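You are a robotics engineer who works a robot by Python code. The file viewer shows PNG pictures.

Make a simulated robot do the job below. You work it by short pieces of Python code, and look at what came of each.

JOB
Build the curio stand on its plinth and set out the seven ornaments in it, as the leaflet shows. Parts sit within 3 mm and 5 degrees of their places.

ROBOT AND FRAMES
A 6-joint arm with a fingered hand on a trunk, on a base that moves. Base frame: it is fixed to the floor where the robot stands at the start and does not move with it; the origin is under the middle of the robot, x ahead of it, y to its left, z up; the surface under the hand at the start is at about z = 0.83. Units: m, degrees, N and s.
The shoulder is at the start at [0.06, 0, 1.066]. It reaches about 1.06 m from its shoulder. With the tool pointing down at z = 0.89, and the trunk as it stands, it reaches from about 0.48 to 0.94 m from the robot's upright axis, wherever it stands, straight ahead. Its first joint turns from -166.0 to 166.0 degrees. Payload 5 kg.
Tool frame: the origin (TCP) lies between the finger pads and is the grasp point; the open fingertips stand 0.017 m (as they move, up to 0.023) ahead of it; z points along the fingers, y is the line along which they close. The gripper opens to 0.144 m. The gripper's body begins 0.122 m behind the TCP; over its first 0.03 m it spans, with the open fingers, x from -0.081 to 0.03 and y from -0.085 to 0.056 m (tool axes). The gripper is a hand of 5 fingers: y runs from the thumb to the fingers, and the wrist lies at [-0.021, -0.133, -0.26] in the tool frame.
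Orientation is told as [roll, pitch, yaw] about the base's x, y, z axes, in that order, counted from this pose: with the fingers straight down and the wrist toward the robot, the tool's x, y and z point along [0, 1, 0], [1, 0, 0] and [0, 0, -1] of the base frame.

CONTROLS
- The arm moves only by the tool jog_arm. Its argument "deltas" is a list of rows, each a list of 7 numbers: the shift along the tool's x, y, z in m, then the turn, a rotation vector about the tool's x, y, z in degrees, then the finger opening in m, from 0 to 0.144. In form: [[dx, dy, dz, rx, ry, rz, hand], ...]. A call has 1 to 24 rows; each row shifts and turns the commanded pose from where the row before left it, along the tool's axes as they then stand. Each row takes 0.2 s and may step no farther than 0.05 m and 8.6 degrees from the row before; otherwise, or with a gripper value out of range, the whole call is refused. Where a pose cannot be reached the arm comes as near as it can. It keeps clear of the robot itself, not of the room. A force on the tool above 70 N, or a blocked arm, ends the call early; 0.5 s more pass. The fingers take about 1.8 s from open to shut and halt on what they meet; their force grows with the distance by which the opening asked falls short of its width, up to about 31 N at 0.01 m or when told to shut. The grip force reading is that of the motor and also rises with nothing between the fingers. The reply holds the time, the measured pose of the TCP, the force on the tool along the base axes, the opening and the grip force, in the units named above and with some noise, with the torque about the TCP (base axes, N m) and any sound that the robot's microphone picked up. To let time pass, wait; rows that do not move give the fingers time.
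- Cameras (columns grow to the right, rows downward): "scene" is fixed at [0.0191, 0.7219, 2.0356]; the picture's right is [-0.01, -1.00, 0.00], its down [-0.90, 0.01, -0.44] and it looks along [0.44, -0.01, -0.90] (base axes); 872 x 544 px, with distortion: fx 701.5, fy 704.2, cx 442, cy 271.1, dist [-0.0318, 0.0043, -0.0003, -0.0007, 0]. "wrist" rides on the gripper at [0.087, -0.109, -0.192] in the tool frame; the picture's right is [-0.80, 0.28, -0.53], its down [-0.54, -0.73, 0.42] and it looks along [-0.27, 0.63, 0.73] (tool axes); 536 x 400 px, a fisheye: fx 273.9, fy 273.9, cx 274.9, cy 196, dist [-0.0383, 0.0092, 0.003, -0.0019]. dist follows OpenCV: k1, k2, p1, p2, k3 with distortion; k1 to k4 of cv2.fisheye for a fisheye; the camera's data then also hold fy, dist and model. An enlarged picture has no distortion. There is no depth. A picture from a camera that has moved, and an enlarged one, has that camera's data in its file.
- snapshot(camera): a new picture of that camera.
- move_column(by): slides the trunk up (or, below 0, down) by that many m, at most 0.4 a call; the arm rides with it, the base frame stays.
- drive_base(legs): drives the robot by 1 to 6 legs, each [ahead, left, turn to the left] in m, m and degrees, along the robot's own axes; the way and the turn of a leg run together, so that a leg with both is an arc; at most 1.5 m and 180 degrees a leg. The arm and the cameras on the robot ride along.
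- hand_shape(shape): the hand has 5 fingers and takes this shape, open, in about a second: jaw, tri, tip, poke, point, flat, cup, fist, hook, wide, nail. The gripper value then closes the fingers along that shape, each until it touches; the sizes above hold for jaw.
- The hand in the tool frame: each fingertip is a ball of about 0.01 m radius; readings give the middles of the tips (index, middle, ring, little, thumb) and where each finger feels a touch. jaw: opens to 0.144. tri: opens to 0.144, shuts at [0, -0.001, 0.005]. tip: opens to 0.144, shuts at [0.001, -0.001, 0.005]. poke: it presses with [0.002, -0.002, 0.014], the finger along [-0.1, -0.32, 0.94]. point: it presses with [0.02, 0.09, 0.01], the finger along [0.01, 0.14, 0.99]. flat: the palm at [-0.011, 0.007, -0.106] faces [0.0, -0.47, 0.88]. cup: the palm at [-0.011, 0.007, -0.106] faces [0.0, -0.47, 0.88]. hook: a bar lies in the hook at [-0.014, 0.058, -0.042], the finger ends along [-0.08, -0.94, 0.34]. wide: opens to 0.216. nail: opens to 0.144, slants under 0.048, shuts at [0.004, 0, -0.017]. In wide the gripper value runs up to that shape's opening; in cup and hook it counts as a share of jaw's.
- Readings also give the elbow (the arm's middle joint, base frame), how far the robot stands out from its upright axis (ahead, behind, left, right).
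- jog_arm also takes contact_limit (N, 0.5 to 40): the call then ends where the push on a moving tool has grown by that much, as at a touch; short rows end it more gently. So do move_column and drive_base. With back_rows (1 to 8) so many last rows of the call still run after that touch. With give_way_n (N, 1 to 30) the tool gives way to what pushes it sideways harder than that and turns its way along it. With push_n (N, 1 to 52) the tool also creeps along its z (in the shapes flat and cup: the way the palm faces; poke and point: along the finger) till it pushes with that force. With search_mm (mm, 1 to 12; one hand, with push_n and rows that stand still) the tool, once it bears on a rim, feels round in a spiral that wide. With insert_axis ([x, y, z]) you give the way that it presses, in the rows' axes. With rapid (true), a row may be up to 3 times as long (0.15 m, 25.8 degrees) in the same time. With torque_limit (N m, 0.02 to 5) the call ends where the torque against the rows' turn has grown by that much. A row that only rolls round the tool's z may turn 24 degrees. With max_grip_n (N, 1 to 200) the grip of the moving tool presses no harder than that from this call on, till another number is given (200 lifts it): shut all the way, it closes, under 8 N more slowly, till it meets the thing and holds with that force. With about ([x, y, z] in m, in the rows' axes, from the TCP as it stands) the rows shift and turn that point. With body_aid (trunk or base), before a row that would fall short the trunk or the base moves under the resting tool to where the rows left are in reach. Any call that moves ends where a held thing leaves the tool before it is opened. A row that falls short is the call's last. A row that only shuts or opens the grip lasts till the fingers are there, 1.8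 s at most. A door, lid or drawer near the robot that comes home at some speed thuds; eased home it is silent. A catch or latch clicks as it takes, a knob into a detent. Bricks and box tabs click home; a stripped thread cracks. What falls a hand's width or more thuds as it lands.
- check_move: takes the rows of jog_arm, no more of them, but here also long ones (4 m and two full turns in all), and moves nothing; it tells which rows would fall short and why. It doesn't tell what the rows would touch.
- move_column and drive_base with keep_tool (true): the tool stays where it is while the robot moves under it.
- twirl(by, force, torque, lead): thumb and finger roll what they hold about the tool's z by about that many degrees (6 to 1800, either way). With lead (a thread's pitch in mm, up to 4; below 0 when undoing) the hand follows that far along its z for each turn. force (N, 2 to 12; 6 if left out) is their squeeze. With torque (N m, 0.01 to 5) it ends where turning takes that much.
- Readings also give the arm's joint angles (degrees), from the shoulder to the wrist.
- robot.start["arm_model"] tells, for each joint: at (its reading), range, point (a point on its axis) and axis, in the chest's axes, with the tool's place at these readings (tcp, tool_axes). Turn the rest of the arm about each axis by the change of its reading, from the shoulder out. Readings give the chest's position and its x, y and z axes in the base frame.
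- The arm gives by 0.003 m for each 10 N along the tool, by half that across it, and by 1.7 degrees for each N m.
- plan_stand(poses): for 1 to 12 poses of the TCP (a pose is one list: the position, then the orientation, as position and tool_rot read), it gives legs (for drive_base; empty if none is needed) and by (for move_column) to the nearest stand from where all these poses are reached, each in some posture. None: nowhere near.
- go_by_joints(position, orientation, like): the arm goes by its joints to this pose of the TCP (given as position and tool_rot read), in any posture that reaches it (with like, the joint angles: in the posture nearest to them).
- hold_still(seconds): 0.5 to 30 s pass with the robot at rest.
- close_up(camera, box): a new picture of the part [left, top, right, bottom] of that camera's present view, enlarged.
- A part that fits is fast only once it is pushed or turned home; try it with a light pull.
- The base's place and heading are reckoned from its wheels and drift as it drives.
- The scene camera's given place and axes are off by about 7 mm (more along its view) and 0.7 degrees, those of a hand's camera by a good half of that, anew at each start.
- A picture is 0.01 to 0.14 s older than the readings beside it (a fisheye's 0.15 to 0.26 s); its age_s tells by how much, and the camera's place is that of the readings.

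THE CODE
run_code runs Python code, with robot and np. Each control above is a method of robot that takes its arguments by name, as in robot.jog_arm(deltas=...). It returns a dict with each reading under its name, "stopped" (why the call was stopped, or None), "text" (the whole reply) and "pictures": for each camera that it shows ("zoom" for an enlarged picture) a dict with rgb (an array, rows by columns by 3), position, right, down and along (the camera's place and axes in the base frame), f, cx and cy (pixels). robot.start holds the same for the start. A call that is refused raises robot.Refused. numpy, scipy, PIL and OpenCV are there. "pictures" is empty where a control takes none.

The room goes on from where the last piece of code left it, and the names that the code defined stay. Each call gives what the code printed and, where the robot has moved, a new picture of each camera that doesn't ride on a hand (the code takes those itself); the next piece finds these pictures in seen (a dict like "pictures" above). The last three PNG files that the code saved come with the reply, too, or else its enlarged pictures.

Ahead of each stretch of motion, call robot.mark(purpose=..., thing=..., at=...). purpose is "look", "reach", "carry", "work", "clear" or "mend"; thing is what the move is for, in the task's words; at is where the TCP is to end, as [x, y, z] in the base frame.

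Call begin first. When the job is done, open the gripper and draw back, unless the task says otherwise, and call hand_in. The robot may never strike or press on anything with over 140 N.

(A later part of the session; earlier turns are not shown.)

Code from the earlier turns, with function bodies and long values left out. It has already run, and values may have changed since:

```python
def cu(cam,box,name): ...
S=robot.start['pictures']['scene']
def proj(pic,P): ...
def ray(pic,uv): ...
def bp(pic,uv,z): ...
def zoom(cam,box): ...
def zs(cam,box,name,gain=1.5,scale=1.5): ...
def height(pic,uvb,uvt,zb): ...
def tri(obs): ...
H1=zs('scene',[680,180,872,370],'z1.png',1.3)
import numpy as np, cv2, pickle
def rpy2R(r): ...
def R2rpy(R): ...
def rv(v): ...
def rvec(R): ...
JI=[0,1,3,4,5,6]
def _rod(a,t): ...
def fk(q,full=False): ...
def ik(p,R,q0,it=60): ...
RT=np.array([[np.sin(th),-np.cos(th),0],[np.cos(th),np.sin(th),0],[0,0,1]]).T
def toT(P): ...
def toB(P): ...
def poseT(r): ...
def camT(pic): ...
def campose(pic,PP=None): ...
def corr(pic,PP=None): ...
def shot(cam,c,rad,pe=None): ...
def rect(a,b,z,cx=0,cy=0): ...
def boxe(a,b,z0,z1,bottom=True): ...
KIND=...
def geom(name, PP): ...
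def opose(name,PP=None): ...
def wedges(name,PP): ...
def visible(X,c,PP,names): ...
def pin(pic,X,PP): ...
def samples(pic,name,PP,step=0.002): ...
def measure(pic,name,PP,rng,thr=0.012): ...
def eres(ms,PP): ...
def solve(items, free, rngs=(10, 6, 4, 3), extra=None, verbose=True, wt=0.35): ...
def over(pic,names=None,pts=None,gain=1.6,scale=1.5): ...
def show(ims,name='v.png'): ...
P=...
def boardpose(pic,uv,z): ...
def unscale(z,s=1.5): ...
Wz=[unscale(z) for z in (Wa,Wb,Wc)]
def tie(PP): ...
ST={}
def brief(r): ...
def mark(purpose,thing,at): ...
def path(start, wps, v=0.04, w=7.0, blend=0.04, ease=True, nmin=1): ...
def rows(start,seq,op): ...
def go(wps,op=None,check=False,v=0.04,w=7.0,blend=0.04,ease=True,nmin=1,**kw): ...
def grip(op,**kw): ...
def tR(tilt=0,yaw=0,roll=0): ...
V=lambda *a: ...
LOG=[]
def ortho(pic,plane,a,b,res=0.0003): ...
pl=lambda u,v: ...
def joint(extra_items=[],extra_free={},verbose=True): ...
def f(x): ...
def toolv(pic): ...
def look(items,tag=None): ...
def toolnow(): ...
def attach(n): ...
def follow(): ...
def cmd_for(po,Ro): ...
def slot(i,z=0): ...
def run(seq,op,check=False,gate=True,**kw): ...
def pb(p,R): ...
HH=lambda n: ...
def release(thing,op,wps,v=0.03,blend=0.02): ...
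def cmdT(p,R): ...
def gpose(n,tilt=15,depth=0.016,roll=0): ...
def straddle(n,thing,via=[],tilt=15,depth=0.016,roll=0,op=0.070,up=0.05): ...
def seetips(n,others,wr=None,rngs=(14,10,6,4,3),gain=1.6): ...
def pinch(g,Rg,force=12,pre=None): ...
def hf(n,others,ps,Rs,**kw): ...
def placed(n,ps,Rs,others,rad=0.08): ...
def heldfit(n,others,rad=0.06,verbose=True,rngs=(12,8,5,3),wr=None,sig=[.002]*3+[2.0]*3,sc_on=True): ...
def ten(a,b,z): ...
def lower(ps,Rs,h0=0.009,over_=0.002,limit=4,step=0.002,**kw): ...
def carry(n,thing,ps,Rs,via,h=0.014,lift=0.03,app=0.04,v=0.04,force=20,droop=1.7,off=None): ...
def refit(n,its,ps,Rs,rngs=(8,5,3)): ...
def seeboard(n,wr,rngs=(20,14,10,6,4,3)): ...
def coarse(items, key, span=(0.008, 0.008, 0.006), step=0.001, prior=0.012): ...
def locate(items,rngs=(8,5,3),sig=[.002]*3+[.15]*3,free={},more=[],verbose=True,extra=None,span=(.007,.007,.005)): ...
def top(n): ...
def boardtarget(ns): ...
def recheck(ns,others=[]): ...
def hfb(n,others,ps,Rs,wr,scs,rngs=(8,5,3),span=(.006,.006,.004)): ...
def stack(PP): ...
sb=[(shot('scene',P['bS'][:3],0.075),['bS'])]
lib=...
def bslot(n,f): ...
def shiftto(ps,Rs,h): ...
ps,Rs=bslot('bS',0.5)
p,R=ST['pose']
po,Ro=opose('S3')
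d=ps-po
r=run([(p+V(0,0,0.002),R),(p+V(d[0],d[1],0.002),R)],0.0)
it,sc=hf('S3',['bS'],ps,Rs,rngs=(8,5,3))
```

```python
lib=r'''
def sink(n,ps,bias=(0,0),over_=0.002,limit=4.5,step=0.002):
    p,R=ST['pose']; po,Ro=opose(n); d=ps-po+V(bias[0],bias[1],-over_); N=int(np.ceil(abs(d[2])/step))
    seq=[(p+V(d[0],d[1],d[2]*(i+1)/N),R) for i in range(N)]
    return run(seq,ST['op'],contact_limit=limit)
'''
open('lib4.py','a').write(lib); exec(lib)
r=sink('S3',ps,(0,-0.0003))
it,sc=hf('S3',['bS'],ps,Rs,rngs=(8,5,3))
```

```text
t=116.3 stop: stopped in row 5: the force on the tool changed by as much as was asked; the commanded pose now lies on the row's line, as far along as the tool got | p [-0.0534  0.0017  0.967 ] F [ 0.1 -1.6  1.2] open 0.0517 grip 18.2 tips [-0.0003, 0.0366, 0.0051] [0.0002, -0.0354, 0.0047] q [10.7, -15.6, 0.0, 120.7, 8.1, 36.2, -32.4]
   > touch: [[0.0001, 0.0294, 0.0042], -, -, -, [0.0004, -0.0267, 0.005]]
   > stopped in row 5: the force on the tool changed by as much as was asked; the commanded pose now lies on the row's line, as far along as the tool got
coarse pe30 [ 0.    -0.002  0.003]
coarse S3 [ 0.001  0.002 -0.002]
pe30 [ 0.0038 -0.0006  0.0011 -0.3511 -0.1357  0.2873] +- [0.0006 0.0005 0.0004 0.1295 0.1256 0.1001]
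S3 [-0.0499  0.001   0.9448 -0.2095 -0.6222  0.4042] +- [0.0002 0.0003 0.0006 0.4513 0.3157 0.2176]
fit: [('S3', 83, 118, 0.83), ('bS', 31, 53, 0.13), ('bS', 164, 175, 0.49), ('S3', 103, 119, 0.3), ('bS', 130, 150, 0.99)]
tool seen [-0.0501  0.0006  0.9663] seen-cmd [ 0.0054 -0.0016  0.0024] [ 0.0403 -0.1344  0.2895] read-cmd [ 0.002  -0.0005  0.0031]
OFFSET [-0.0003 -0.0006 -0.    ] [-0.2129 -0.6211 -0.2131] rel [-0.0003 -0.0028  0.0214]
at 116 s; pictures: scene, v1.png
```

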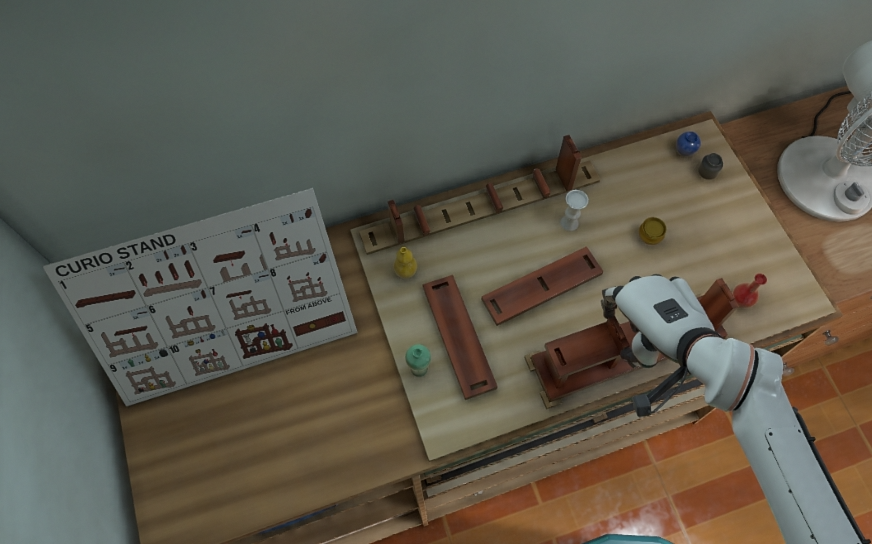

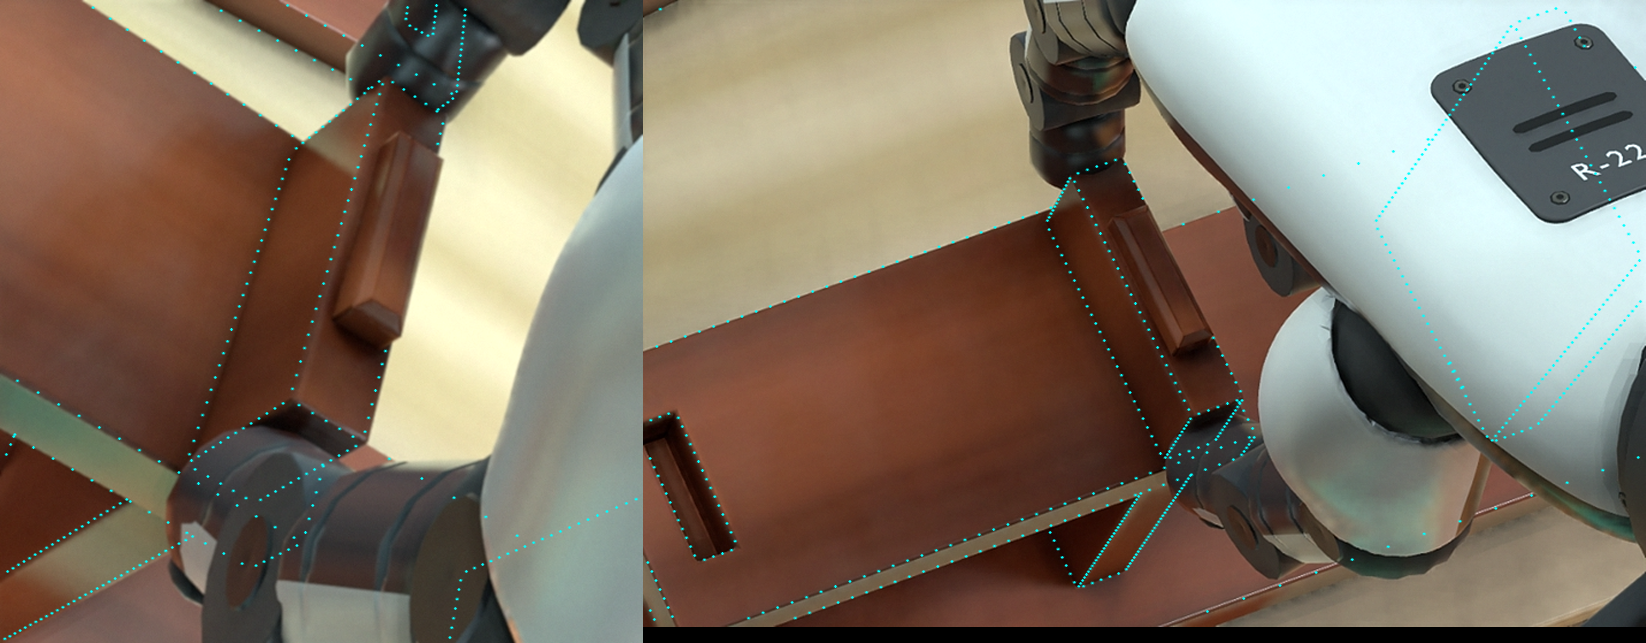

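```python
p,R=ST['pose']
r=release('short upright',0.067,[(p+V(0,0,0.055),R)])
placed('S3',ps,Rs,[])
ST['off']=V(0.005,0.0005,0.0)
r=straddle('T8','tall upright',via=[(p+V(0.015,0.10,0.06),R)],depth=0.016,tilt=10.5,op=0.067); print(toT(r['chest position'])[1]+r['stands out'][0])
it=seetips('T8',[],wr=[(P['T8'][:3]+V(0,0,0.055),0.075,['T8']),(P['M1'][:3]+V(0.0,0,0.03),0.06,['M1'])],rngs=(8,5,3))
```

```text
t=118.6 stop: None | p [-0.0526  0.0009  1.0226] F [-0.5 -0.3 -0.5] open 0.0663 grip 0.1 tips [-0.0002, 0.0435, 0.0058] [-0.0004, -0.0453, 0.0036] q [10.7, -16.7, 0.0, 114.0, 2.7, 44.9, -31.2]
PLACED S3 [-0.     -0.0009 -0.0001] [ 0.0764 -0.4953 -0.0182]
t=122.2 stop: None | p [0.0313 0.3682 0.9435] F [-0.3  0.3 -0.6] open 0.0663 grip 0.1 tips [-0.0002, 0.0435, 0.0058] [-0.0004, -0.0453, 0.0036] q [11.6, 54.5, 0.0, 29.6, -3.7, 58.1, -31.4]
0.4366590937379853
coarse pe31 [0.001 0.002 0.001]
pe31 [ 0.003   0.0022 -0.0014  0.1128 -0.0665  0.1172] +- [0.0007 0.0006 0.0004 0.1279 0.0981 0.0791]
fit: [('T8', 127, 199, 0.59), ('M1', 119, 137, 0.31)]
tool seen [0.0348 0.3692 0.9409] seen-cmd [0.0062 0.0023 0.0009] [0.1184 0.0056 0.0938] read-cmd [0.0026 0.0013 0.0035]
tips [[ 0.0015  0.0452  0.0974]
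 [ 0.0014 -0.0425  0.0833]]
at 122 s; pictures: scene, v1.png
```

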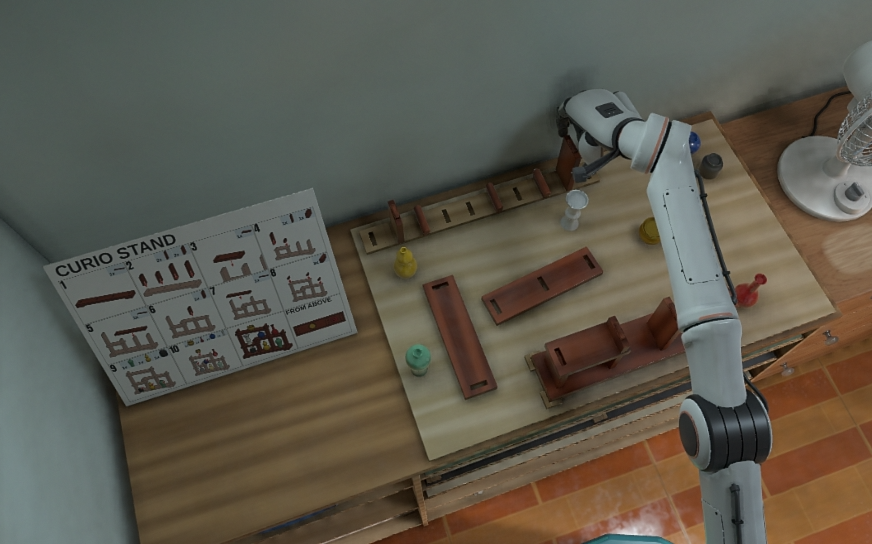

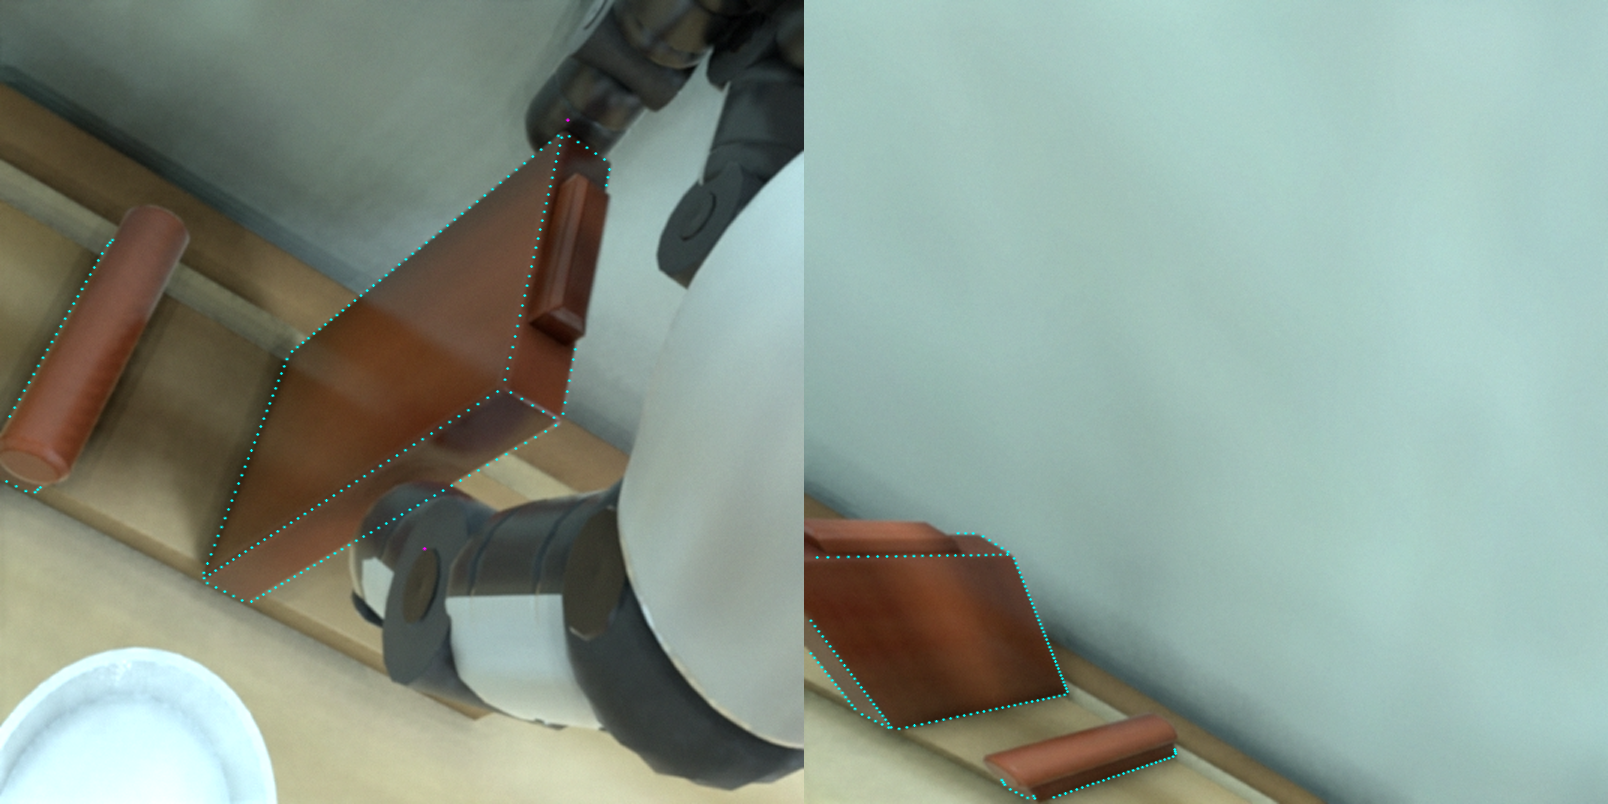

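```python
ORN={'white':[shot('wrist',[0.01,0.277,0.88],0.055,it[0][0]['pe'])]}
solve([(shot('scene',P['bS'][:3],0.075),['bS'])],{'bS':(None,[.001,.001,0,0,0,.5])},rngs=(5,3))
r=pinch(*gpose('T8',tilt=10.5,depth=0.016),force=14)
assert 0.046<r['opening']<0.058
ps,Rs=bslot('bS',-0.5)
r=carry('T8','tall upright',ps,Rs,[(-0.06,0.335,0.995),(-0.145,0.13,1.085)],lift=0.042,off=(0.0045,-0.001,0.0),h=0.012,app=0.025,force=20)
it,sc=hf('T8',['bS'],ps,Rs,rngs=(8,5,3),wr=[(ps+V(0,0,0.06),0.07,['T8','bS']),(ps+V(0,0,0),0.04,['T8','bS']),(V(-0.28,0.06,0.85),0.05,['bL'])])
```

```text
bS [-0.0998  0.0008  0.9448  0.      0.      0.3776] +- [0.0001 0.0001 0.     0.     0.     0.1153]
fit: [('bS', 213, 233, 0.38)]
correction [-0.0012 -0.0018 -0.0009]
t=124.1 stop: None | p [0.0306 0.3656 0.9425] F [-0.2 -0.2  0.6] open 0.051 grip 13.9 tips [0.0002, 0.0348, 0.0059] [-0.0004, -0.0371, 0.0039] q [11.5, 53.2, 0.0, 32.1, -3.2, 56.7, -31.2]
   > touch: [[0.0002, 0.0282, 0.0053], -, -, -, [0.0001, -0.0278, 0.0052]]
t=129.2 stop: None | p [-0.1493  0.0011  1.0551] F [ 0.7 -0.7 -0.9] open 0.05 grip 20.0 tips [0.0002, 0.0348, 0.0059] [-0.0004, -0.0371, 0.0039] q [-6.2, -17.4, 0.0, 110.0, -18.8, 48.9, -4.2]
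   > touch: [[-0.0004, 0.0284, 0.0052], -, -, -, [0.0005, -0.0278, 0.0052]]
coarse pe32 [ 0.001 -0.002  0.004]
coarse T8 [ 0.001  0.001 -0.002]
pe32 [ 0.0009 -0.0009  0.0014 -0.0324 -0.1146  0.0846] +- [0.0006 0.0006 0.0005 0.0924 0.0837 0.0629]
T8 [-0.1482 -0.001   0.9578 -0.61    0.1283  0.2174] +- [0.0003 0.0003 0.0008 0.1545 0.0828 0.2132]
fit: [('T8', 130, 199, 0.46), ('bS', 116, 174, 0.34), ('T8', 50, 98, 0.51), ('bS', 84, 122, 0.39), ('bL', 120, 127, 0.96), ('T8', 102, 201, 0.92), ('bS', 114, 199, 0.39)]
tool seen [-0.149  -0.0011  1.054 ] seen-cmd [ 0.0056 -0.0021  0.0029] [0.0029 0.0214 0.1716] read-cmd [0.0053 0.0001 0.004 ]
OFFSET [ 0.0019 -0.0014  0.013 ] [-0.6096  0.1303 -0.1602] rel [-0.0011 -0.0145  0.0951]
at 129 s; pictures: scene, v1.png
```

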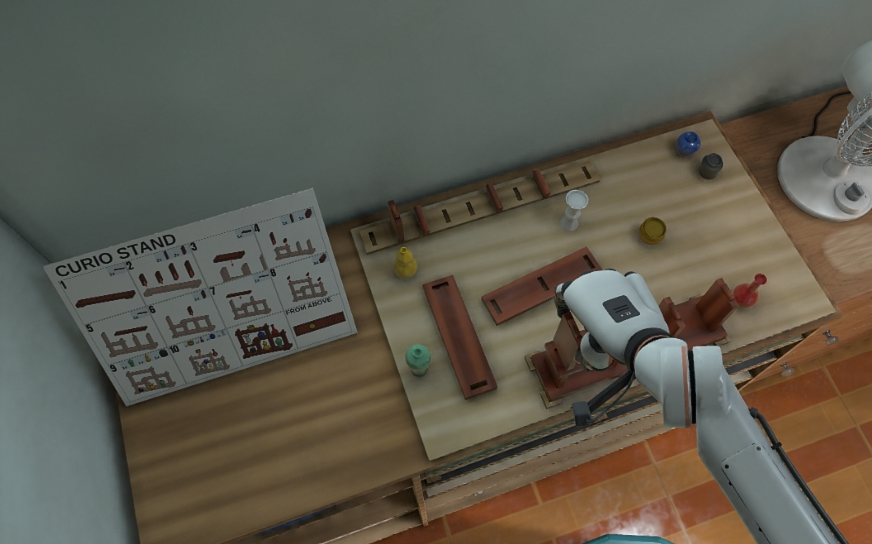

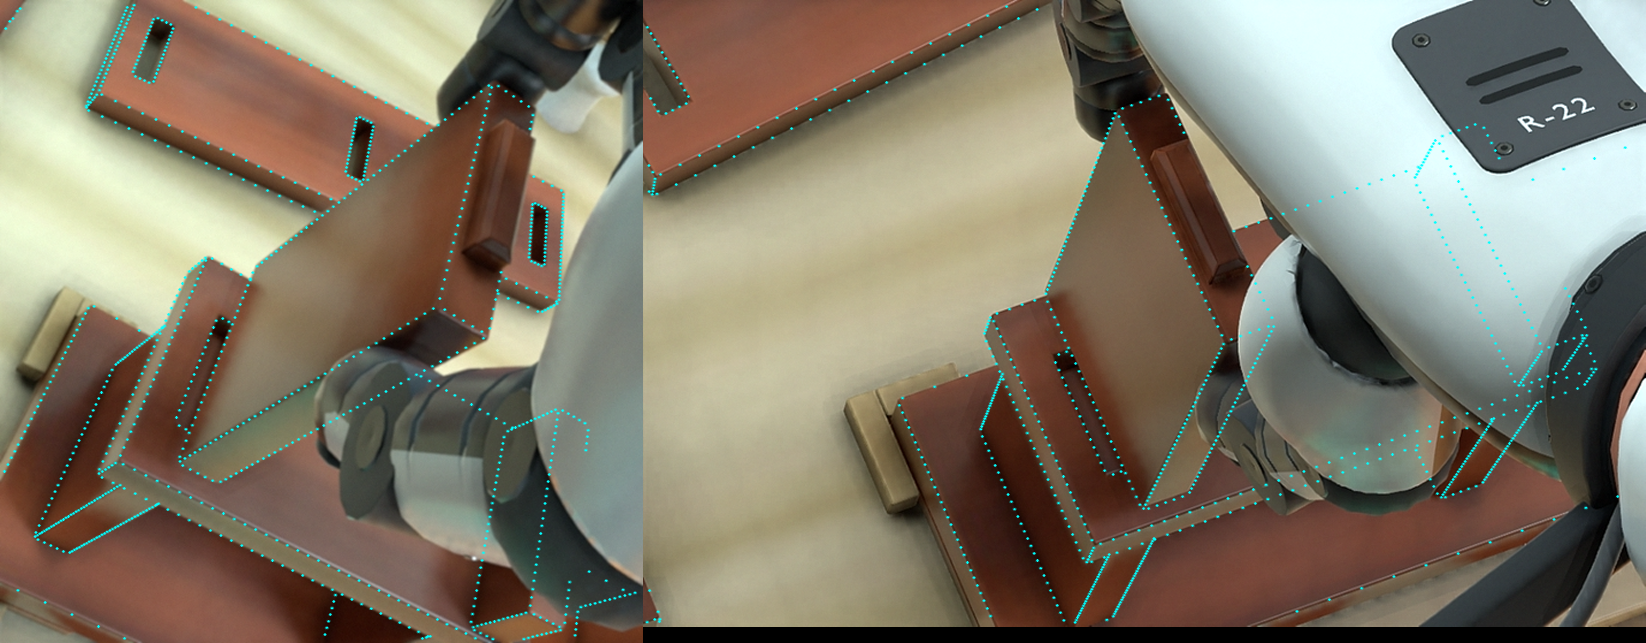

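```python
lib=r'''
def align(ps,Rs,h=0.009):
    p1,R1=cmd_for(ps+V(0,0,h),Rs)
    return run(path(ST['pose'],[(p1,R1)],v=0.005,w=1.5,ease=False,nmin=2),ST['op'])
'''
open('lib4.py','a').write(lib); exec(lib)
wr=[(ps+V(0,0,0.06),0.07,['T8','bS']),(ps+V(0,0,0),0.04,['T8','bS'])]
r=align(ps,Rs)
it,sc=hf('T8',['bS'],ps,Rs,rngs=(8,5,3),wr=wr)
d=P['T8'][:3]-ps
if np.abs(d[:2]).max()<0.0012:
    r=sink('T8',ps)
    it,sc=hf('T8',['bS'],ps,Rs,rngs=(8,5,3),wr=wr)
```

```text
t=130.0 stop: None | p [-0.1522 -0.0003  1.0519] F [-0.2 -0.2 -0.5] open 0.05 grip 20.0 tips [0.0002, 0.0348, 0.0059] [-0.0004, -0.0371, 0.0039] q [-6.9, -18.0, 0.0, 111.4, -20.0, 47.2, -2.2]
   > touch: [[-0.0004, 0.0273, 0.0053], -, -, -, [-0.0002, -0.0283, 0.0049]]
coarse pe33 [0.001 0.    0.   ]
coarse T8 [0. 0. 0.]
pe33 [ 0.0036  0.0009  0.0011 -0.2957  0.0391  0.1167] +- [0.0006 0.0007 0.001  0.1237 0.0944 0.1018]
T8 [-0.1493 -0.      0.9551  0.7407 -0.6596  0.2244] +- [0.0003 0.0004 0.001  0.1898 0.0835 0.2163]
fit: [('T8', 138, 199, 0.57), ('bS', 115, 171, 0.41), ('T8', 52, 101, 0.32), ('bS', 84, 119, 0.45), ('T8', 94, 201, 1.75), ('bS', 105, 198, 0.33)]
tool seen [-0.1498 -0.0003  1.0491] seen-cmd [ 0.0069 -0.0017  0.0019] [-0.0294 -0.0763  0.0383] read-cmd [ 0.0045 -0.0017  0.0048]
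OFFSET [ 0.0007 -0.0005  0.0103] [ 0.7385 -0.662  -0.1532] rel [-0.0004 -0.015   0.0927]
t=132.3 stop: stopped in row 7: the force on the tool changed by as much as was asked; the commanded pose now lies on the row's line, as far along as the tool got | p [-0.1542  0.0014  1.0419] F [0.3 0.9 1.1] open 0.05 grip 20.5 tips [0.0002, 0.0348, 0.0059] [-0.0006, -0.036, 0.0037] q [-7.2, -17.9, 0.0, 112.7, -20.0, 45.7, -1.2]
   > touch: [[0.0002, 0.0292, 0.005], -, -, -, [-0.0002, -0.0285, 0.005]]
   > stopped in row 7: the force on the tool changed by as much as was asked; the commanded pose now lies on the row's line, as far along as the tool got
coarse pe34 [-0.001 -0.002  0.004]
coarse T8 [0. 0. 0.]
pe34 [ 0.0032  0.0018  0.0004 -0.3114  0.0239  0.0655] +- [0.0006 0.0007 0.0009 0.1238 0.0989 0.1008]
T8 [-0.1508  0.0004  0.9459  0.6174 -0.8051  0.4835] +- [0.0003 0.0004 0.0009 0.1862 0.0854 0.2152]
fit: [('T8', 142, 199, 0.77), ('bS', 94, 151, 0.31), ('T8', 61, 109, 0.88), ('bS', 62, 100, 0.7), ('T8', 99, 201, 0.49), ('bS', 79, 181, 0.63)]
tool seen [-0.1512  0.0006  1.0391] seen-cmd [ 0.0071 -0.0014  0.0012] [-0.0461 -0.1354 -0.0158] read-cmd [ 0.0041 -0.0006  0.0041]
OFFSET [-0.0007 -0.      0.0011] [ 0.6148 -0.8071  0.1059] rel [-0.0002 -0.0153  0.0919]
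at 132 s; pictures: scene, v1.png
```

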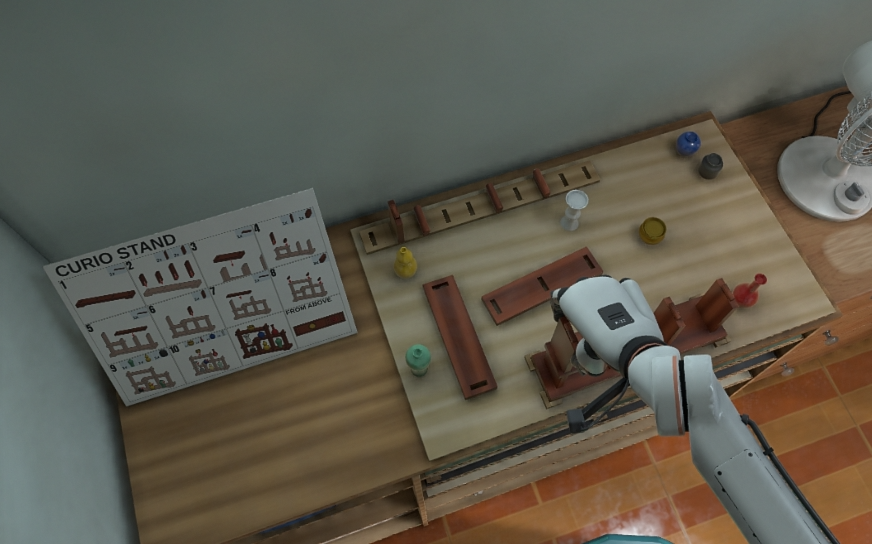

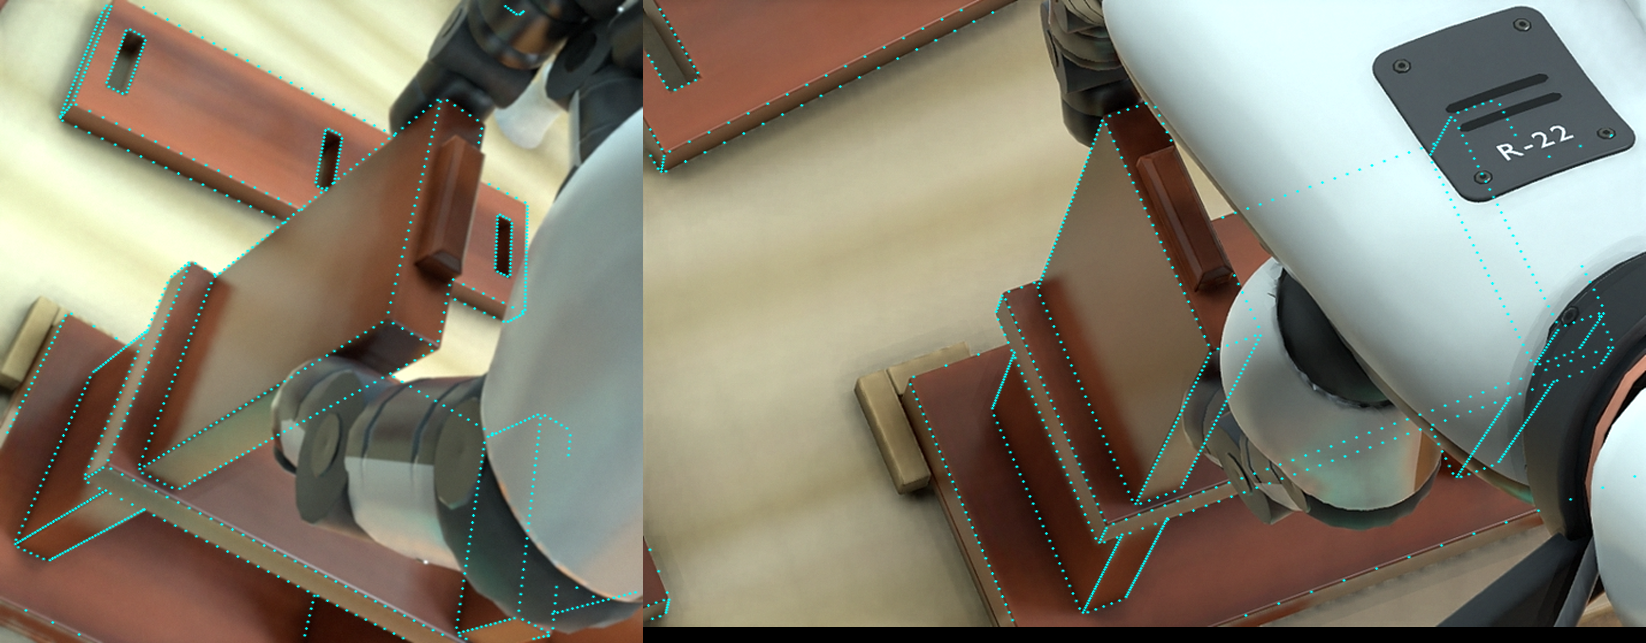

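```python
k=it[0][0]['pe']; pt,Rt=ST['tv']
Hs=shot('scene',pt+Rt@V(0.02,-0.06,-0.15),0.17)
Hw=shot('wrist',pt+Rt@V(0,0.0,-0.04),0.085,k)
HP=[dict(pic=Hs,tv=(pt,Rt),r=ST['r']),dict(pic=Hw,tv=(pt,Rt),r=ST['r'])]
def toolortho(pic,tv,x,res=0.00025,yr=(-0.12,0.10),zr=(-0.16,0.03),gain=2.0):
    p,R=tv; Y=np.arange(yr[0],yr[1],res); Z=np.arange(zr[0],zr[1],res); YY,ZZ=np.meshgrid(Y,Z)
    X=np.stack([0*YY.ravel()+x,YY.ravel(),ZZ.ravel()],-1)@R.T+p
    uv=pin(pic,X,P)[0].astype(np.float32).reshape(*YY.shape,2)
    im=cv2.remap(np.clip(pic['rgb']*gain,0,255).astype(np.uint8),uv[...,0],uv[...,1],cv2.INTER_CUBIC)
    for y in np.arange(-0.12,0.1,0.02):
        j=int((y-yr[0])/res); cv2.line(im,(j,0),(j,im.shape[0]),(255,255,0),1); cv2.putText(im,'%d'%round(y*1000),(j+2,12),0,0.45,(255,0,0))
    for z in np.arange(-0.16,0.03,0.02):
        j=int((z-zr[0])/res); cv2.line(im,(0,j),(im.shape[1],j),(255,255,0),1); cv2.putText(im,'%d'%round(z*1000),(2,j+12),0,0.45,(255,0,0))
    return im
sT4=[L for L in LOG if L['k']=='pe9'][0]
show([toolortho(Hw,(pt,Rt),0.012),toolortho(Hs,(pt,Rt),0.012)],'v1.png')
show([over(Hs,[],gain=1.3,scale=1.5),over(Hw,[],gain=2,scale=1.5)],'v2.png')
print(ST['r']['fingertips'])
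```

```text
[[0.0002, 0.0348, 0.0059], [-0.0119, -0.0026, -0.0824], [-0.0362, -0.0075, -0.0927], [-0.0518, -0.008, -0.0993], [-0.0006, -0.036, 0.0037]]
at 132 s; pictures: v1.png
```

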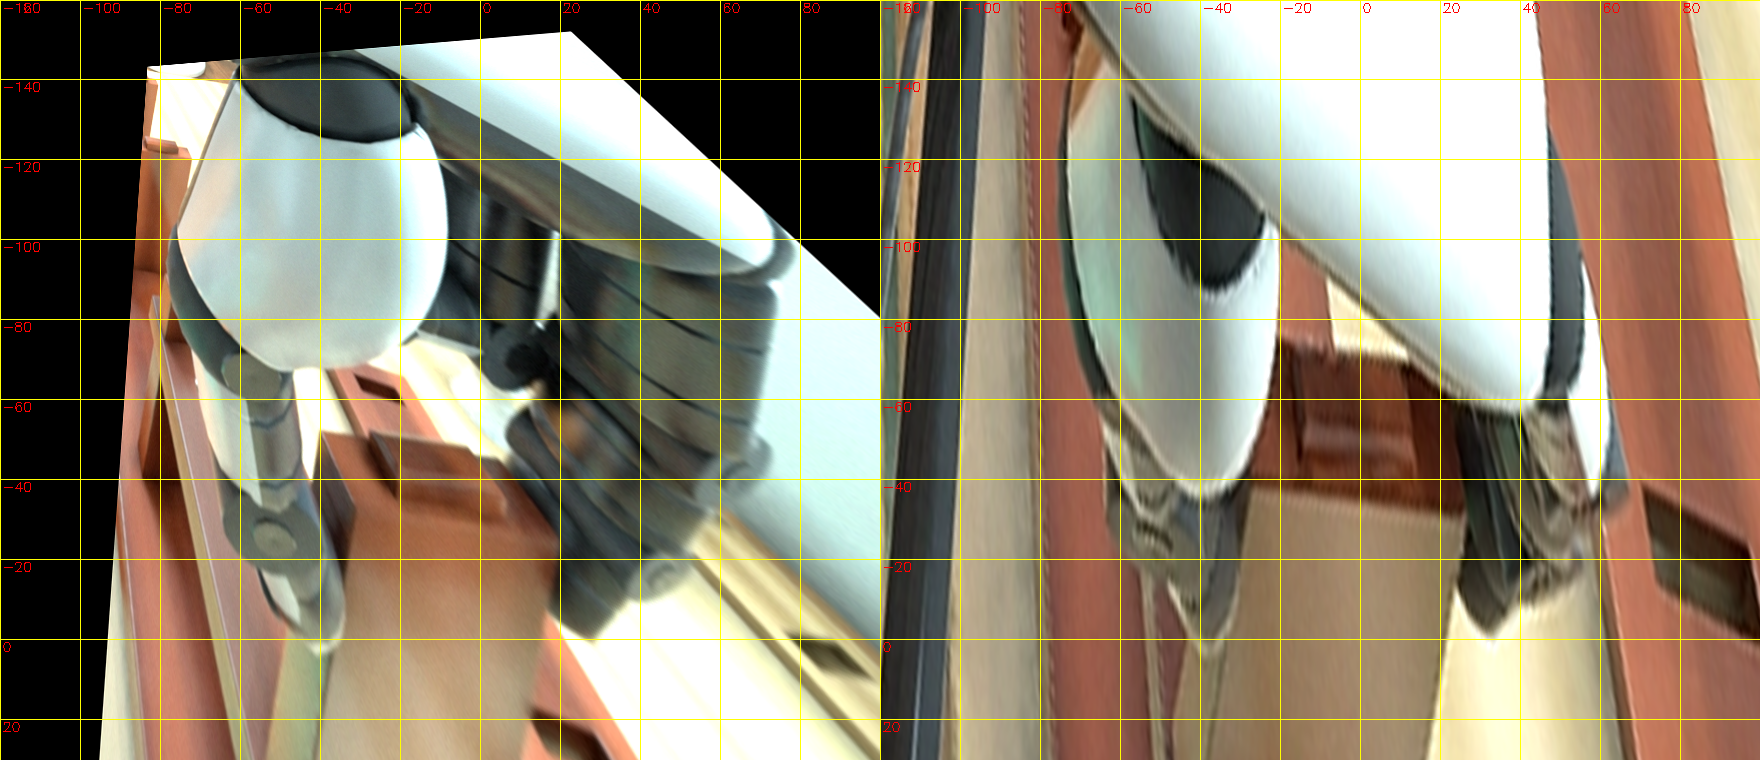

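```python
lib=r'''
def handcaps(o,shape='tip'):
    yi=o/2+0.0100; yt=-(o/2+0.0115); f=(o-0.05)
    C={}
    IP=(0,-0.053-0.35*f,-0.026); MC=(0,-0.057-0.15*f,-0.066)
    C['thumb']=[((0,yt,0.004),IP,0.012,0.014),(IP,MC,0.014,0.015),((0.003,-0.055-0.1*f,-0.088),(0.003,-0.048,-0.125),0.024,0.024)]
    def finger(x,xm):
        D=(x+0.15*(xm-x),0.048+0.33*f,-0.015-0.03*f); Q=(x+0.45*(xm-x),0.060+0.12*f,-0.045); M=(xm,0.042,-0.092)
        return [((x,yi,0.0055),D,0.010,0.012),(D,Q,0.012,0.013),(Q,M,0.013,0.014)]
    C['index']=finger(0.012 if shape=='tri' else 0,0.011)
    cur=lambda x,M,Q,D,T_:[((x,*M),(x,*Q),.013,.013),((x,*Q),(x,*D),.013,.012),((x,*D),(x,*T_),.012,.01)]
    C['middle']=finger(-0.012,-0.012) if shape=='tri' else cur(-0.012,(0.042,-0.095),(0.025,-0.05),(-0.002,-0.056),(-0.003,-0.082))
    C['ring']=cur(-0.036,(0.04,-0.098),(0.018,-0.058),(-0.008,-0.066),(-0.008,-0.092))+cur(-0.056,(0.033,-0.105),(0.012,-0.07),(-0.01,-0.077),(-0.008,-0.099))
    C['palm']=[((x,-0.055,-0.16),(x2,0.036,-0.108),0.022,0.02) for x,x2 in ((0.0,0.011),(-0.022,-0.012),(-0.03,-0.036),(-0.045,-0.06))]+[((-0.06,-0.03,-0.14),(-0.06,0.02,-0.112),.021,.021)]
    C['wrist']=[((-0.0215,-0.072,-0.179),(-0.0215,-0.11,-0.229),0.035,0.042),((-0.0215,-0.11,-0.229),(-0.0216,-0.133,-0.26),0.045,0.05)]
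    C['cam']=[((0.094,-0.118,-0.207),(0.094,-0.118,-0.207),0.02,0.02),((0.094,-0.118,-0.207),(0.01,-0.085,-0.195),0.011,0.011)]
    return C
def spheres(C,ds=0.006):
    S_=[];G=[]
    for g,cs in C.items():
        for a,b,ra,rb in cs:
            a=np.array(a,float);b=np.array(b,float);n=int(np.linalg.norm(b-a)/ds)+2
            for t in np.linspace(0,1,n): S_.append([*(a+t*(b-a)),ra+t*(rb-ra)]);G.append(g)
    return np.array(S_),np.array(G)
def overhand(pic,tv,o,shape='tip',gain=1.5,scale=1.3,groups=None):
    im=over(pic,[],gain=gain,scale=scale); S_,G=spheres(handcaps(o,shape),0.003); X=S_[:,:3]@tv[1].T+tv[0]; c=campose(pic)[0]
    cols={'thumb':(255,0,0),'index':(0,255,0),'middle':(0,160,255),'ring':(255,0,255),'palm':(255,160,0),'wrist':(0,255,255),'cam':(255,255,0)}
    a=np.linspace(0,6.283,24)
    for g in (groups or cols):
        m=np.zeros(im.shape[:2],np.uint8)
        for x,rr in zip(X[G==g],S_[G==g,3]):
            d=x-c; d/=np.linalg.norm(d); e1=np.cross(d,[0.3,0.2,1]); e1/=np.linalg.norm(e1); e2=np.cross(d,e1)
            uv,z=pin(pic,x+rr*(np.cos(a)[:,None]*e1+np.sin(a)[:,None]*e2),P)
            if z.min()>0.03: cv2.fillPoly(m,[np.round((uv+.5)*scale-.5).astype(np.int32)],255)
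        cv2.drawContours(im,cv2.findContours(m,cv2.RETR_LIST,cv2.CHAIN_APPROX_NONE)[0],-1,cols[g],1)
    return im
'''
open('lib5.py','w').write(lib); exec(lib)
show([overhand(Hs,(pt,Rt),0.05,gain=1.3),overhand(Hw,(pt,Rt),0.05,gain=2,groups=['thumb','index','middle','palm'])],'v1.png')
H1u=unscale(H1); H1u['cam']='scene'
p0,R0t=toolv(Wz[0])
sc9=[x for x in (sc,)][0]
show([overhand(H1u,(p0,R0t),0.14,gain=1.3,scale=1.5)],'v2.png')
```

```text
at 132 s; pictures: v1.png, v2.png
```

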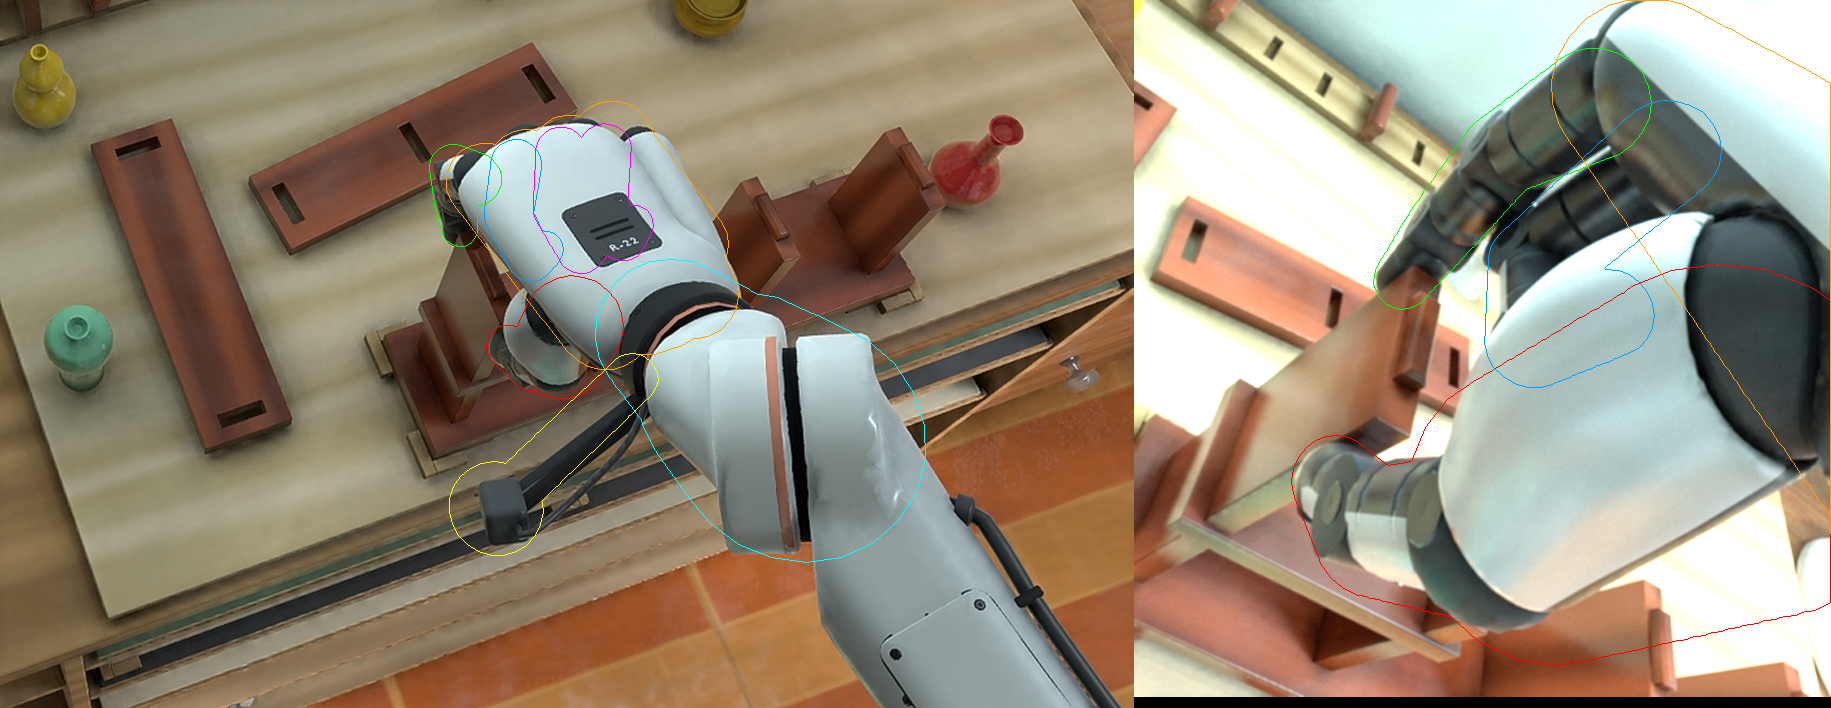

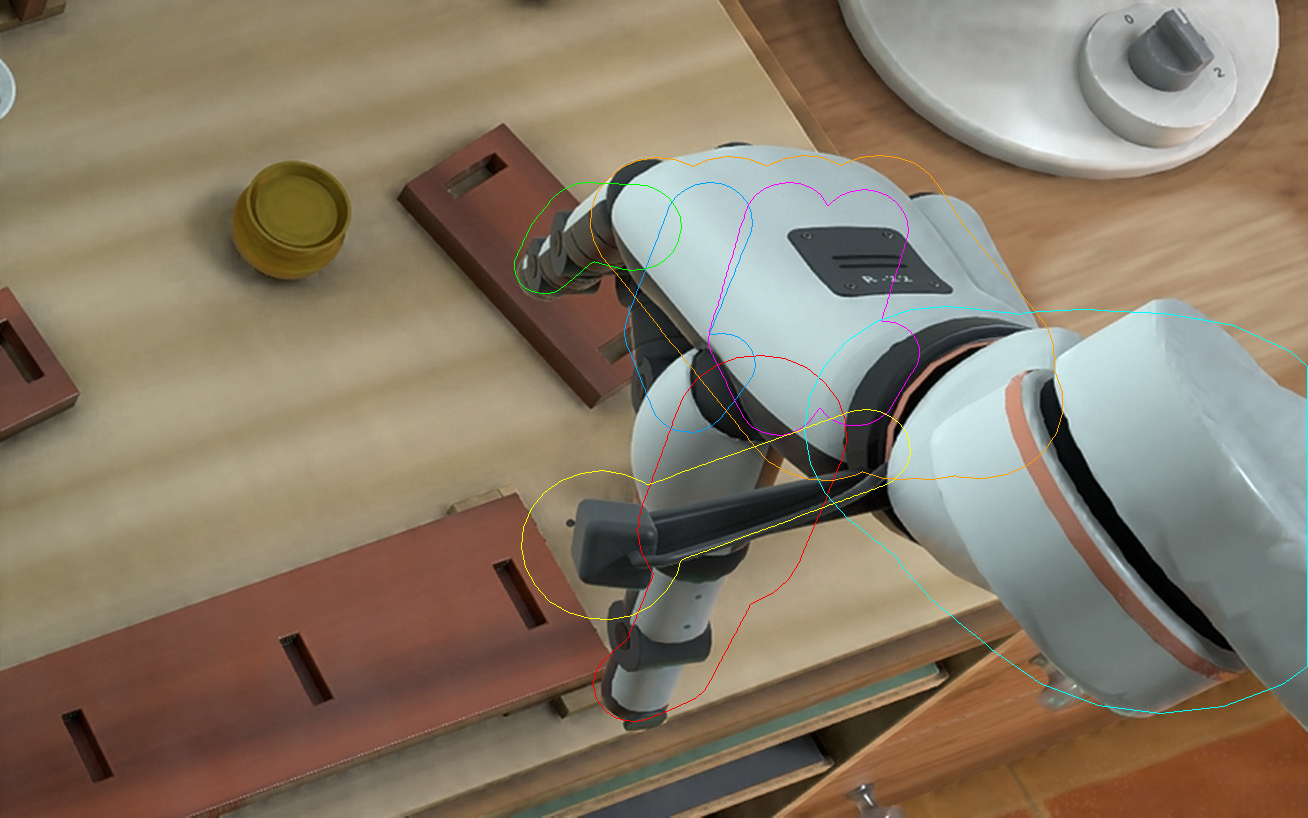

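```python
lib=open('lib5.py').read()
lib=lib.replace("((0.003,-0.055-0.1*f,-0.088),(0.003,-0.048,-0.125),0.024,0.024)","((0.006,-0.054-0.1*f,-0.088),(0.008,-0.046,-0.125),0.021,0.022)")
lib=lib.replace("C['cam']=[((0.094,-0.118,-0.207),(0.094,-0.118,-0.207),0.02,0.02),((0.094,-0.118,-0.207),(0.01,-0.085,-0.195),0.011,0.011)]","C['cam']=[((0.091,-0.119,-0.207),(0.091,-0.119,-0.207),0.017,0.017),((0.091,-0.119,-0.207),(0.0,-0.098,-0.19),0.012,0.011)]")
lib+=r'''
ZM=0.8365
PROF={'green':[(0,15),(4,15),(12,14),(30,16.5),(48,20.5),(60,22.5),(68,21),(74,14),(77,6),(80,6),(83,8)],
'gourd':[(0,12),(5,17),(14,21.5),(22,22.3),(32,19.5),(41,12),(45,10),(50,13),(57,15.5),(65,13),(74,6.5),(81,4.5),(85,6)],
'black':[(0,18),(3,21),(32,21),(37,19),(39,14),(44,14)],
'white':[(0,18),(8,15),(20,12),(31,11.3),(36,14.5),(40,15),(44,13.5),(48,11.3),(62,12.5),(75,16),(85,21.3)],
'blue':[(0,15),(10,19.5),(22,23.5),(30,24.3),(38,21.5),(43,13),(48,12.5)],
'red':[(0,14),(6,19),(15,22.5),(22,23.2),(32,20),(42,12),(50,8),(80,7.5),(90,11.3)],
'gold':[(0,16),(4,17),(10,23),(17,25.3),(25,24),(30,21.5),(35,24)]}
def ornd(X,name,p,R=None):
    pr=np.array(PROF[name],float)/1000; d=X-p
    if R is not None: d=d@R
    rho=np.hypot(d[:,0],d[:,1]); z=d[:,2]
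    zz=np.linspace(0,pr[-1,0],60); rr=np.interp(zz,pr[:,0],pr[:,1])
    dd=np.hypot(np.maximum(rho[:,None]-rr[None],0),z[:,None]-zz[None]).min(1)
    ins=(z>0)&(z<pr[-1,0])&(rho<np.interp(z,pr[:,0],pr[:,1]))
    return np.where(ins,rho-np.interp(z,pr[:,0],pr[:,1]),dd)
def envd(X,skip=()):
    out={'mat':X[:,2]-ZM,'wall':0.44-X[:,1]}
    for n in KIND:
        if n in skip or n not in P: continue
        p,R=opose(n); x=(X-p)@R; ds=[]
        for lo,hi in geom(n,P)[1]:
            q=np.maximum(lo-x,x-hi); ds.append(np.linalg.norm(np.maximum(q,0),axis=1)+np.minimum(q.max(1),0))
        out[n]=np.min(ds,0)
    for n,p in OP.items():
        if n not in skip: out[n]=ornd(X,n,p)
    q=np.maximum(V(-0.37,0.339,0.83)-V(0.03,0,0)-X,X-V(0.115,0.401,0.8457)); out['rack']=np.linalg.norm(np.maximum(q,0),axis=1)+np.minimum(q.max(1),0)
    a=V(0,0.2,0.83);b=V(0,0.35,1.095); t=np.clip(((X-a)@(b-a))/((b-a)@(b-a)),0,1); y=X-(a+t[:,None]*(b-a)); out['leaflet']=np.hypot(np.maximum(X[:,0]+0.447,0),np.hypot(y[:,1],y[:,2]))
    out['fan']=np.minimum(np.hypot(np.maximum(np.hypot(X[:,0]-0.55,X[:,1]-0.2)-0.1,0),np.maximum(X[:,2]-0.87,0)),np.linalg.norm(X-V(0.56,0.12,1.12),axis=1)-0.16)
    return out
def chestT(r=None):
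    r=r or ST['r']; return toT(r['chest position']), RT.T@np.array(r['chest axes']).T
def armq(p,R,q0,ch=None):
    c,Rc=ch or chestT(); q,e=ik((p-c)@Rc,Rc.T@R,q0); pts=fk(q,True)[2]@Rc.T+c; return q,e,pts
def heldpts(n):
    if n in PROF:
        pr=np.array(PROF[n],float)/1000; zz=np.linspace(0,pr[-1,0],14); rr=np.interp(zz,pr[:,0],pr[:,1]); a=np.arange(0,6.28,0.4)
        return np.array([(r_*np.cos(t),r_*np.sin(t),z) for z,r_ in zip(zz,rr) for t in a])
    out=[]; B=list(geom(n,P)[1])
    if KIND[n] in 'TMSC': B.append((V(-.004,-.015,-.0065),V(.004,.015,0)))
    for lo,hi in B:
        g=[np.linspace(lo[i],hi[i],max(2,int((hi[i]-lo[i])/0.008)+1)) for i in range(3)]; out.append(np.stack(np.meshgrid(*g),-1).reshape(-1,3))
    return np.concatenate(out)
def clear(seq,o,shape='tip',held=None,rel=None,skip=(),arm=True,ch=None,q0=None,top=7,true=False,quiet=False):
    S_,G=spheres(handcaps(o,shape)); best={}; q=np.array(ST['r']['joint angles'])[JI] if q0 is None else q0; Q=[]
    dense=[]
    for i,(p,R) in enumerate(seq):
        if i: dense.append((i,(p+seq[i-1][0])/2,rv(rvec(R@seq[i-1][1].T)/2)@seq[i-1][1]))
        dense.append((i,p,R))
    for i,p,R in dense:
        if not true: p=p+ST['off']
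        X=S_[:,:3]@R.T+p; rr=S_[:,3]; g=G
        if arm:
            q,e,pts=armq(p,R,q,ch); Q.append(np.r_[q,e*1000])
            t=np.linspace(0,1,16)[:,None]; A=np.r_[pts[3]+t*(pts[4]-pts[3]),pts[2]+t[::4]*(pts[3]-pts[2]),pts[1]+t[::2]*(pts[2]-pts[1])]
            X=np.r_[X,A]; rr=np.r_[rr,np.full(len(A),0.06)]; g=np.r_[g,['arm']*len(A)]
        if held:
            t_,Q_=rel or ST['rel']; Hh=(heldpts(held)@Q_.T+t_)@R.T+p; X=np.r_[X,Hh]; rr=np.r_[rr,np.zeros(len(Hh))]; g=np.r_[g,['held']*len(Hh)]
        for n,d in envd(X,tuple(skip)+((held,) if held else ())).items():
            d=d-rr
            for gg in set(g[d<0.04]):
                m=d[g==gg].min()
                if (gg,n) not in best or m<best[(gg,n)][0]: best[(gg,n)]=(m,i)
    L=sorted(best.items(),key=lambda x:x[1][0])
    if not quiet:
        print('CLEAR mm:',', '.join('%s/%s %.0f@%d'%(a,b,m*1000,i) for (a,b),(m,i) in L[:top]),'| rows',len(seq))
        if arm: Q=np.array(Q); print('   q min',np.round(Q.min(0)),'max',np.round(Q.max(0),1),'end',np.round(Q[-1]))
    return L,(np.array(Q) if arm else None)
'''
open('lib5.py','w').write(lib); exec(lib)
Sc=corr(S)
OP={}
for nm,uv,z in [('gourd',(405,265),0.858),('green',(419,366),0.84),('white',(570,222),0.838),('gold',(652,232),0.855),('blue',(688,144),0.865),('black',(711,166),0.858),('red',(745,295),0.858)]:
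    OP[nm]=bp(Sc,[uv],z)[0]; OP[nm][2]=ZM; print(nm,OP[nm])
po,Ro=opose('bM')
for roll in (0,-15,-20,-25,20):
    Rg=tR(0,P['bM'][5],roll); print(roll,Rg[:,2]); clear([(po+V(0,0,0.002),Rg)],0.075,true=True,skip=('mat','bM'))
```

```text
gourd [-0.3282  0.2858  0.8365]
green [-0.3648  0.0962  0.8365]
white [0.009  0.2771 0.8365]
gold [0.1429 0.1962 0.8365]
blue [0.3013 0.3516 0.8365]
black [0.3242 0.2918 0.8365]
red [0.2441 0.0185 0.8365]
0 [ 0.  0. -1.]
CLEAR mm: cam/T8 -0@0, thumb/mat -0@0, index/mat 0@0, arm/mat 28@0 | rows 1
   q min [  3.  20.  94.   4.  35. -29.   0.] max [  3.2  20.2  93.6   4.1  35.2 -29.2   0. ] end [  3.  20.  94.   4.  35. -29.   0.]
-15 [ 0.2565  0.0345 -0.9659]
CLEAR mm: arm/T8 -7@0, wrist/T8 -2@0, thumb/mat -0@0, index/mat 1@0, cam/T8 14@0, arm/mat 28@0 | rows 1
   q min [ -4.  19.  96. -29.  33.  -2.   0.] max [ -3.9  19.   95.8 -28.8  32.7  -2.4   0. ] end [ -4.  19.  96. -29.  33.  -2.   0.]
-20 [ 0.339   0.0456 -0.9397]
CLEAR mm: arm/T8 -17@0, wrist/T8 -15@0, thumb/mat 0@0, index/mat 1@0, cam/T8 17@0, arm/mat 28@0 | rows 1
   q min [ -6.  19.  96. -40.  34.   6.   0.] max [ -6.2  19.1  96.3 -40.4  33.9   6.1   0. ] end [ -6.  19.  96. -40.  34.   6.   0.]
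-25 [ 0.4188  0.0563 -0.9063]
CLEAR mm: arm/T8 -23@0, wrist/T8 -22@0, thumb/mat 0@0, index/mat 1@0, cam/T8 21@0, arm/mat 28@0 | rows 1
   q min [ -9.  20.  97. -51.  36.  13.   0.] max [ -8.5  19.5  96.9 -51.3  36.   13.4   0. ] end [ -9.  20.  97. -51.  36.  13.   0.]
20 [-0.339  -0.0456 -0.9397]
CLEAR mm: thumb/mat 0@0, index/mat 1@0, palm/white 25@0, arm/mat 28@0, ring/white 36@0 | rows 1
   q min [ 12.  25.  90.  31.  48. -53.   0.] max [ 11.9  25.   90.   31.2  48.4 -53.2   0. ] end [ 12.  25.  90.  31.  48. -53.   0.]
at 132 s; pictures: none, as the robot has not moved
```

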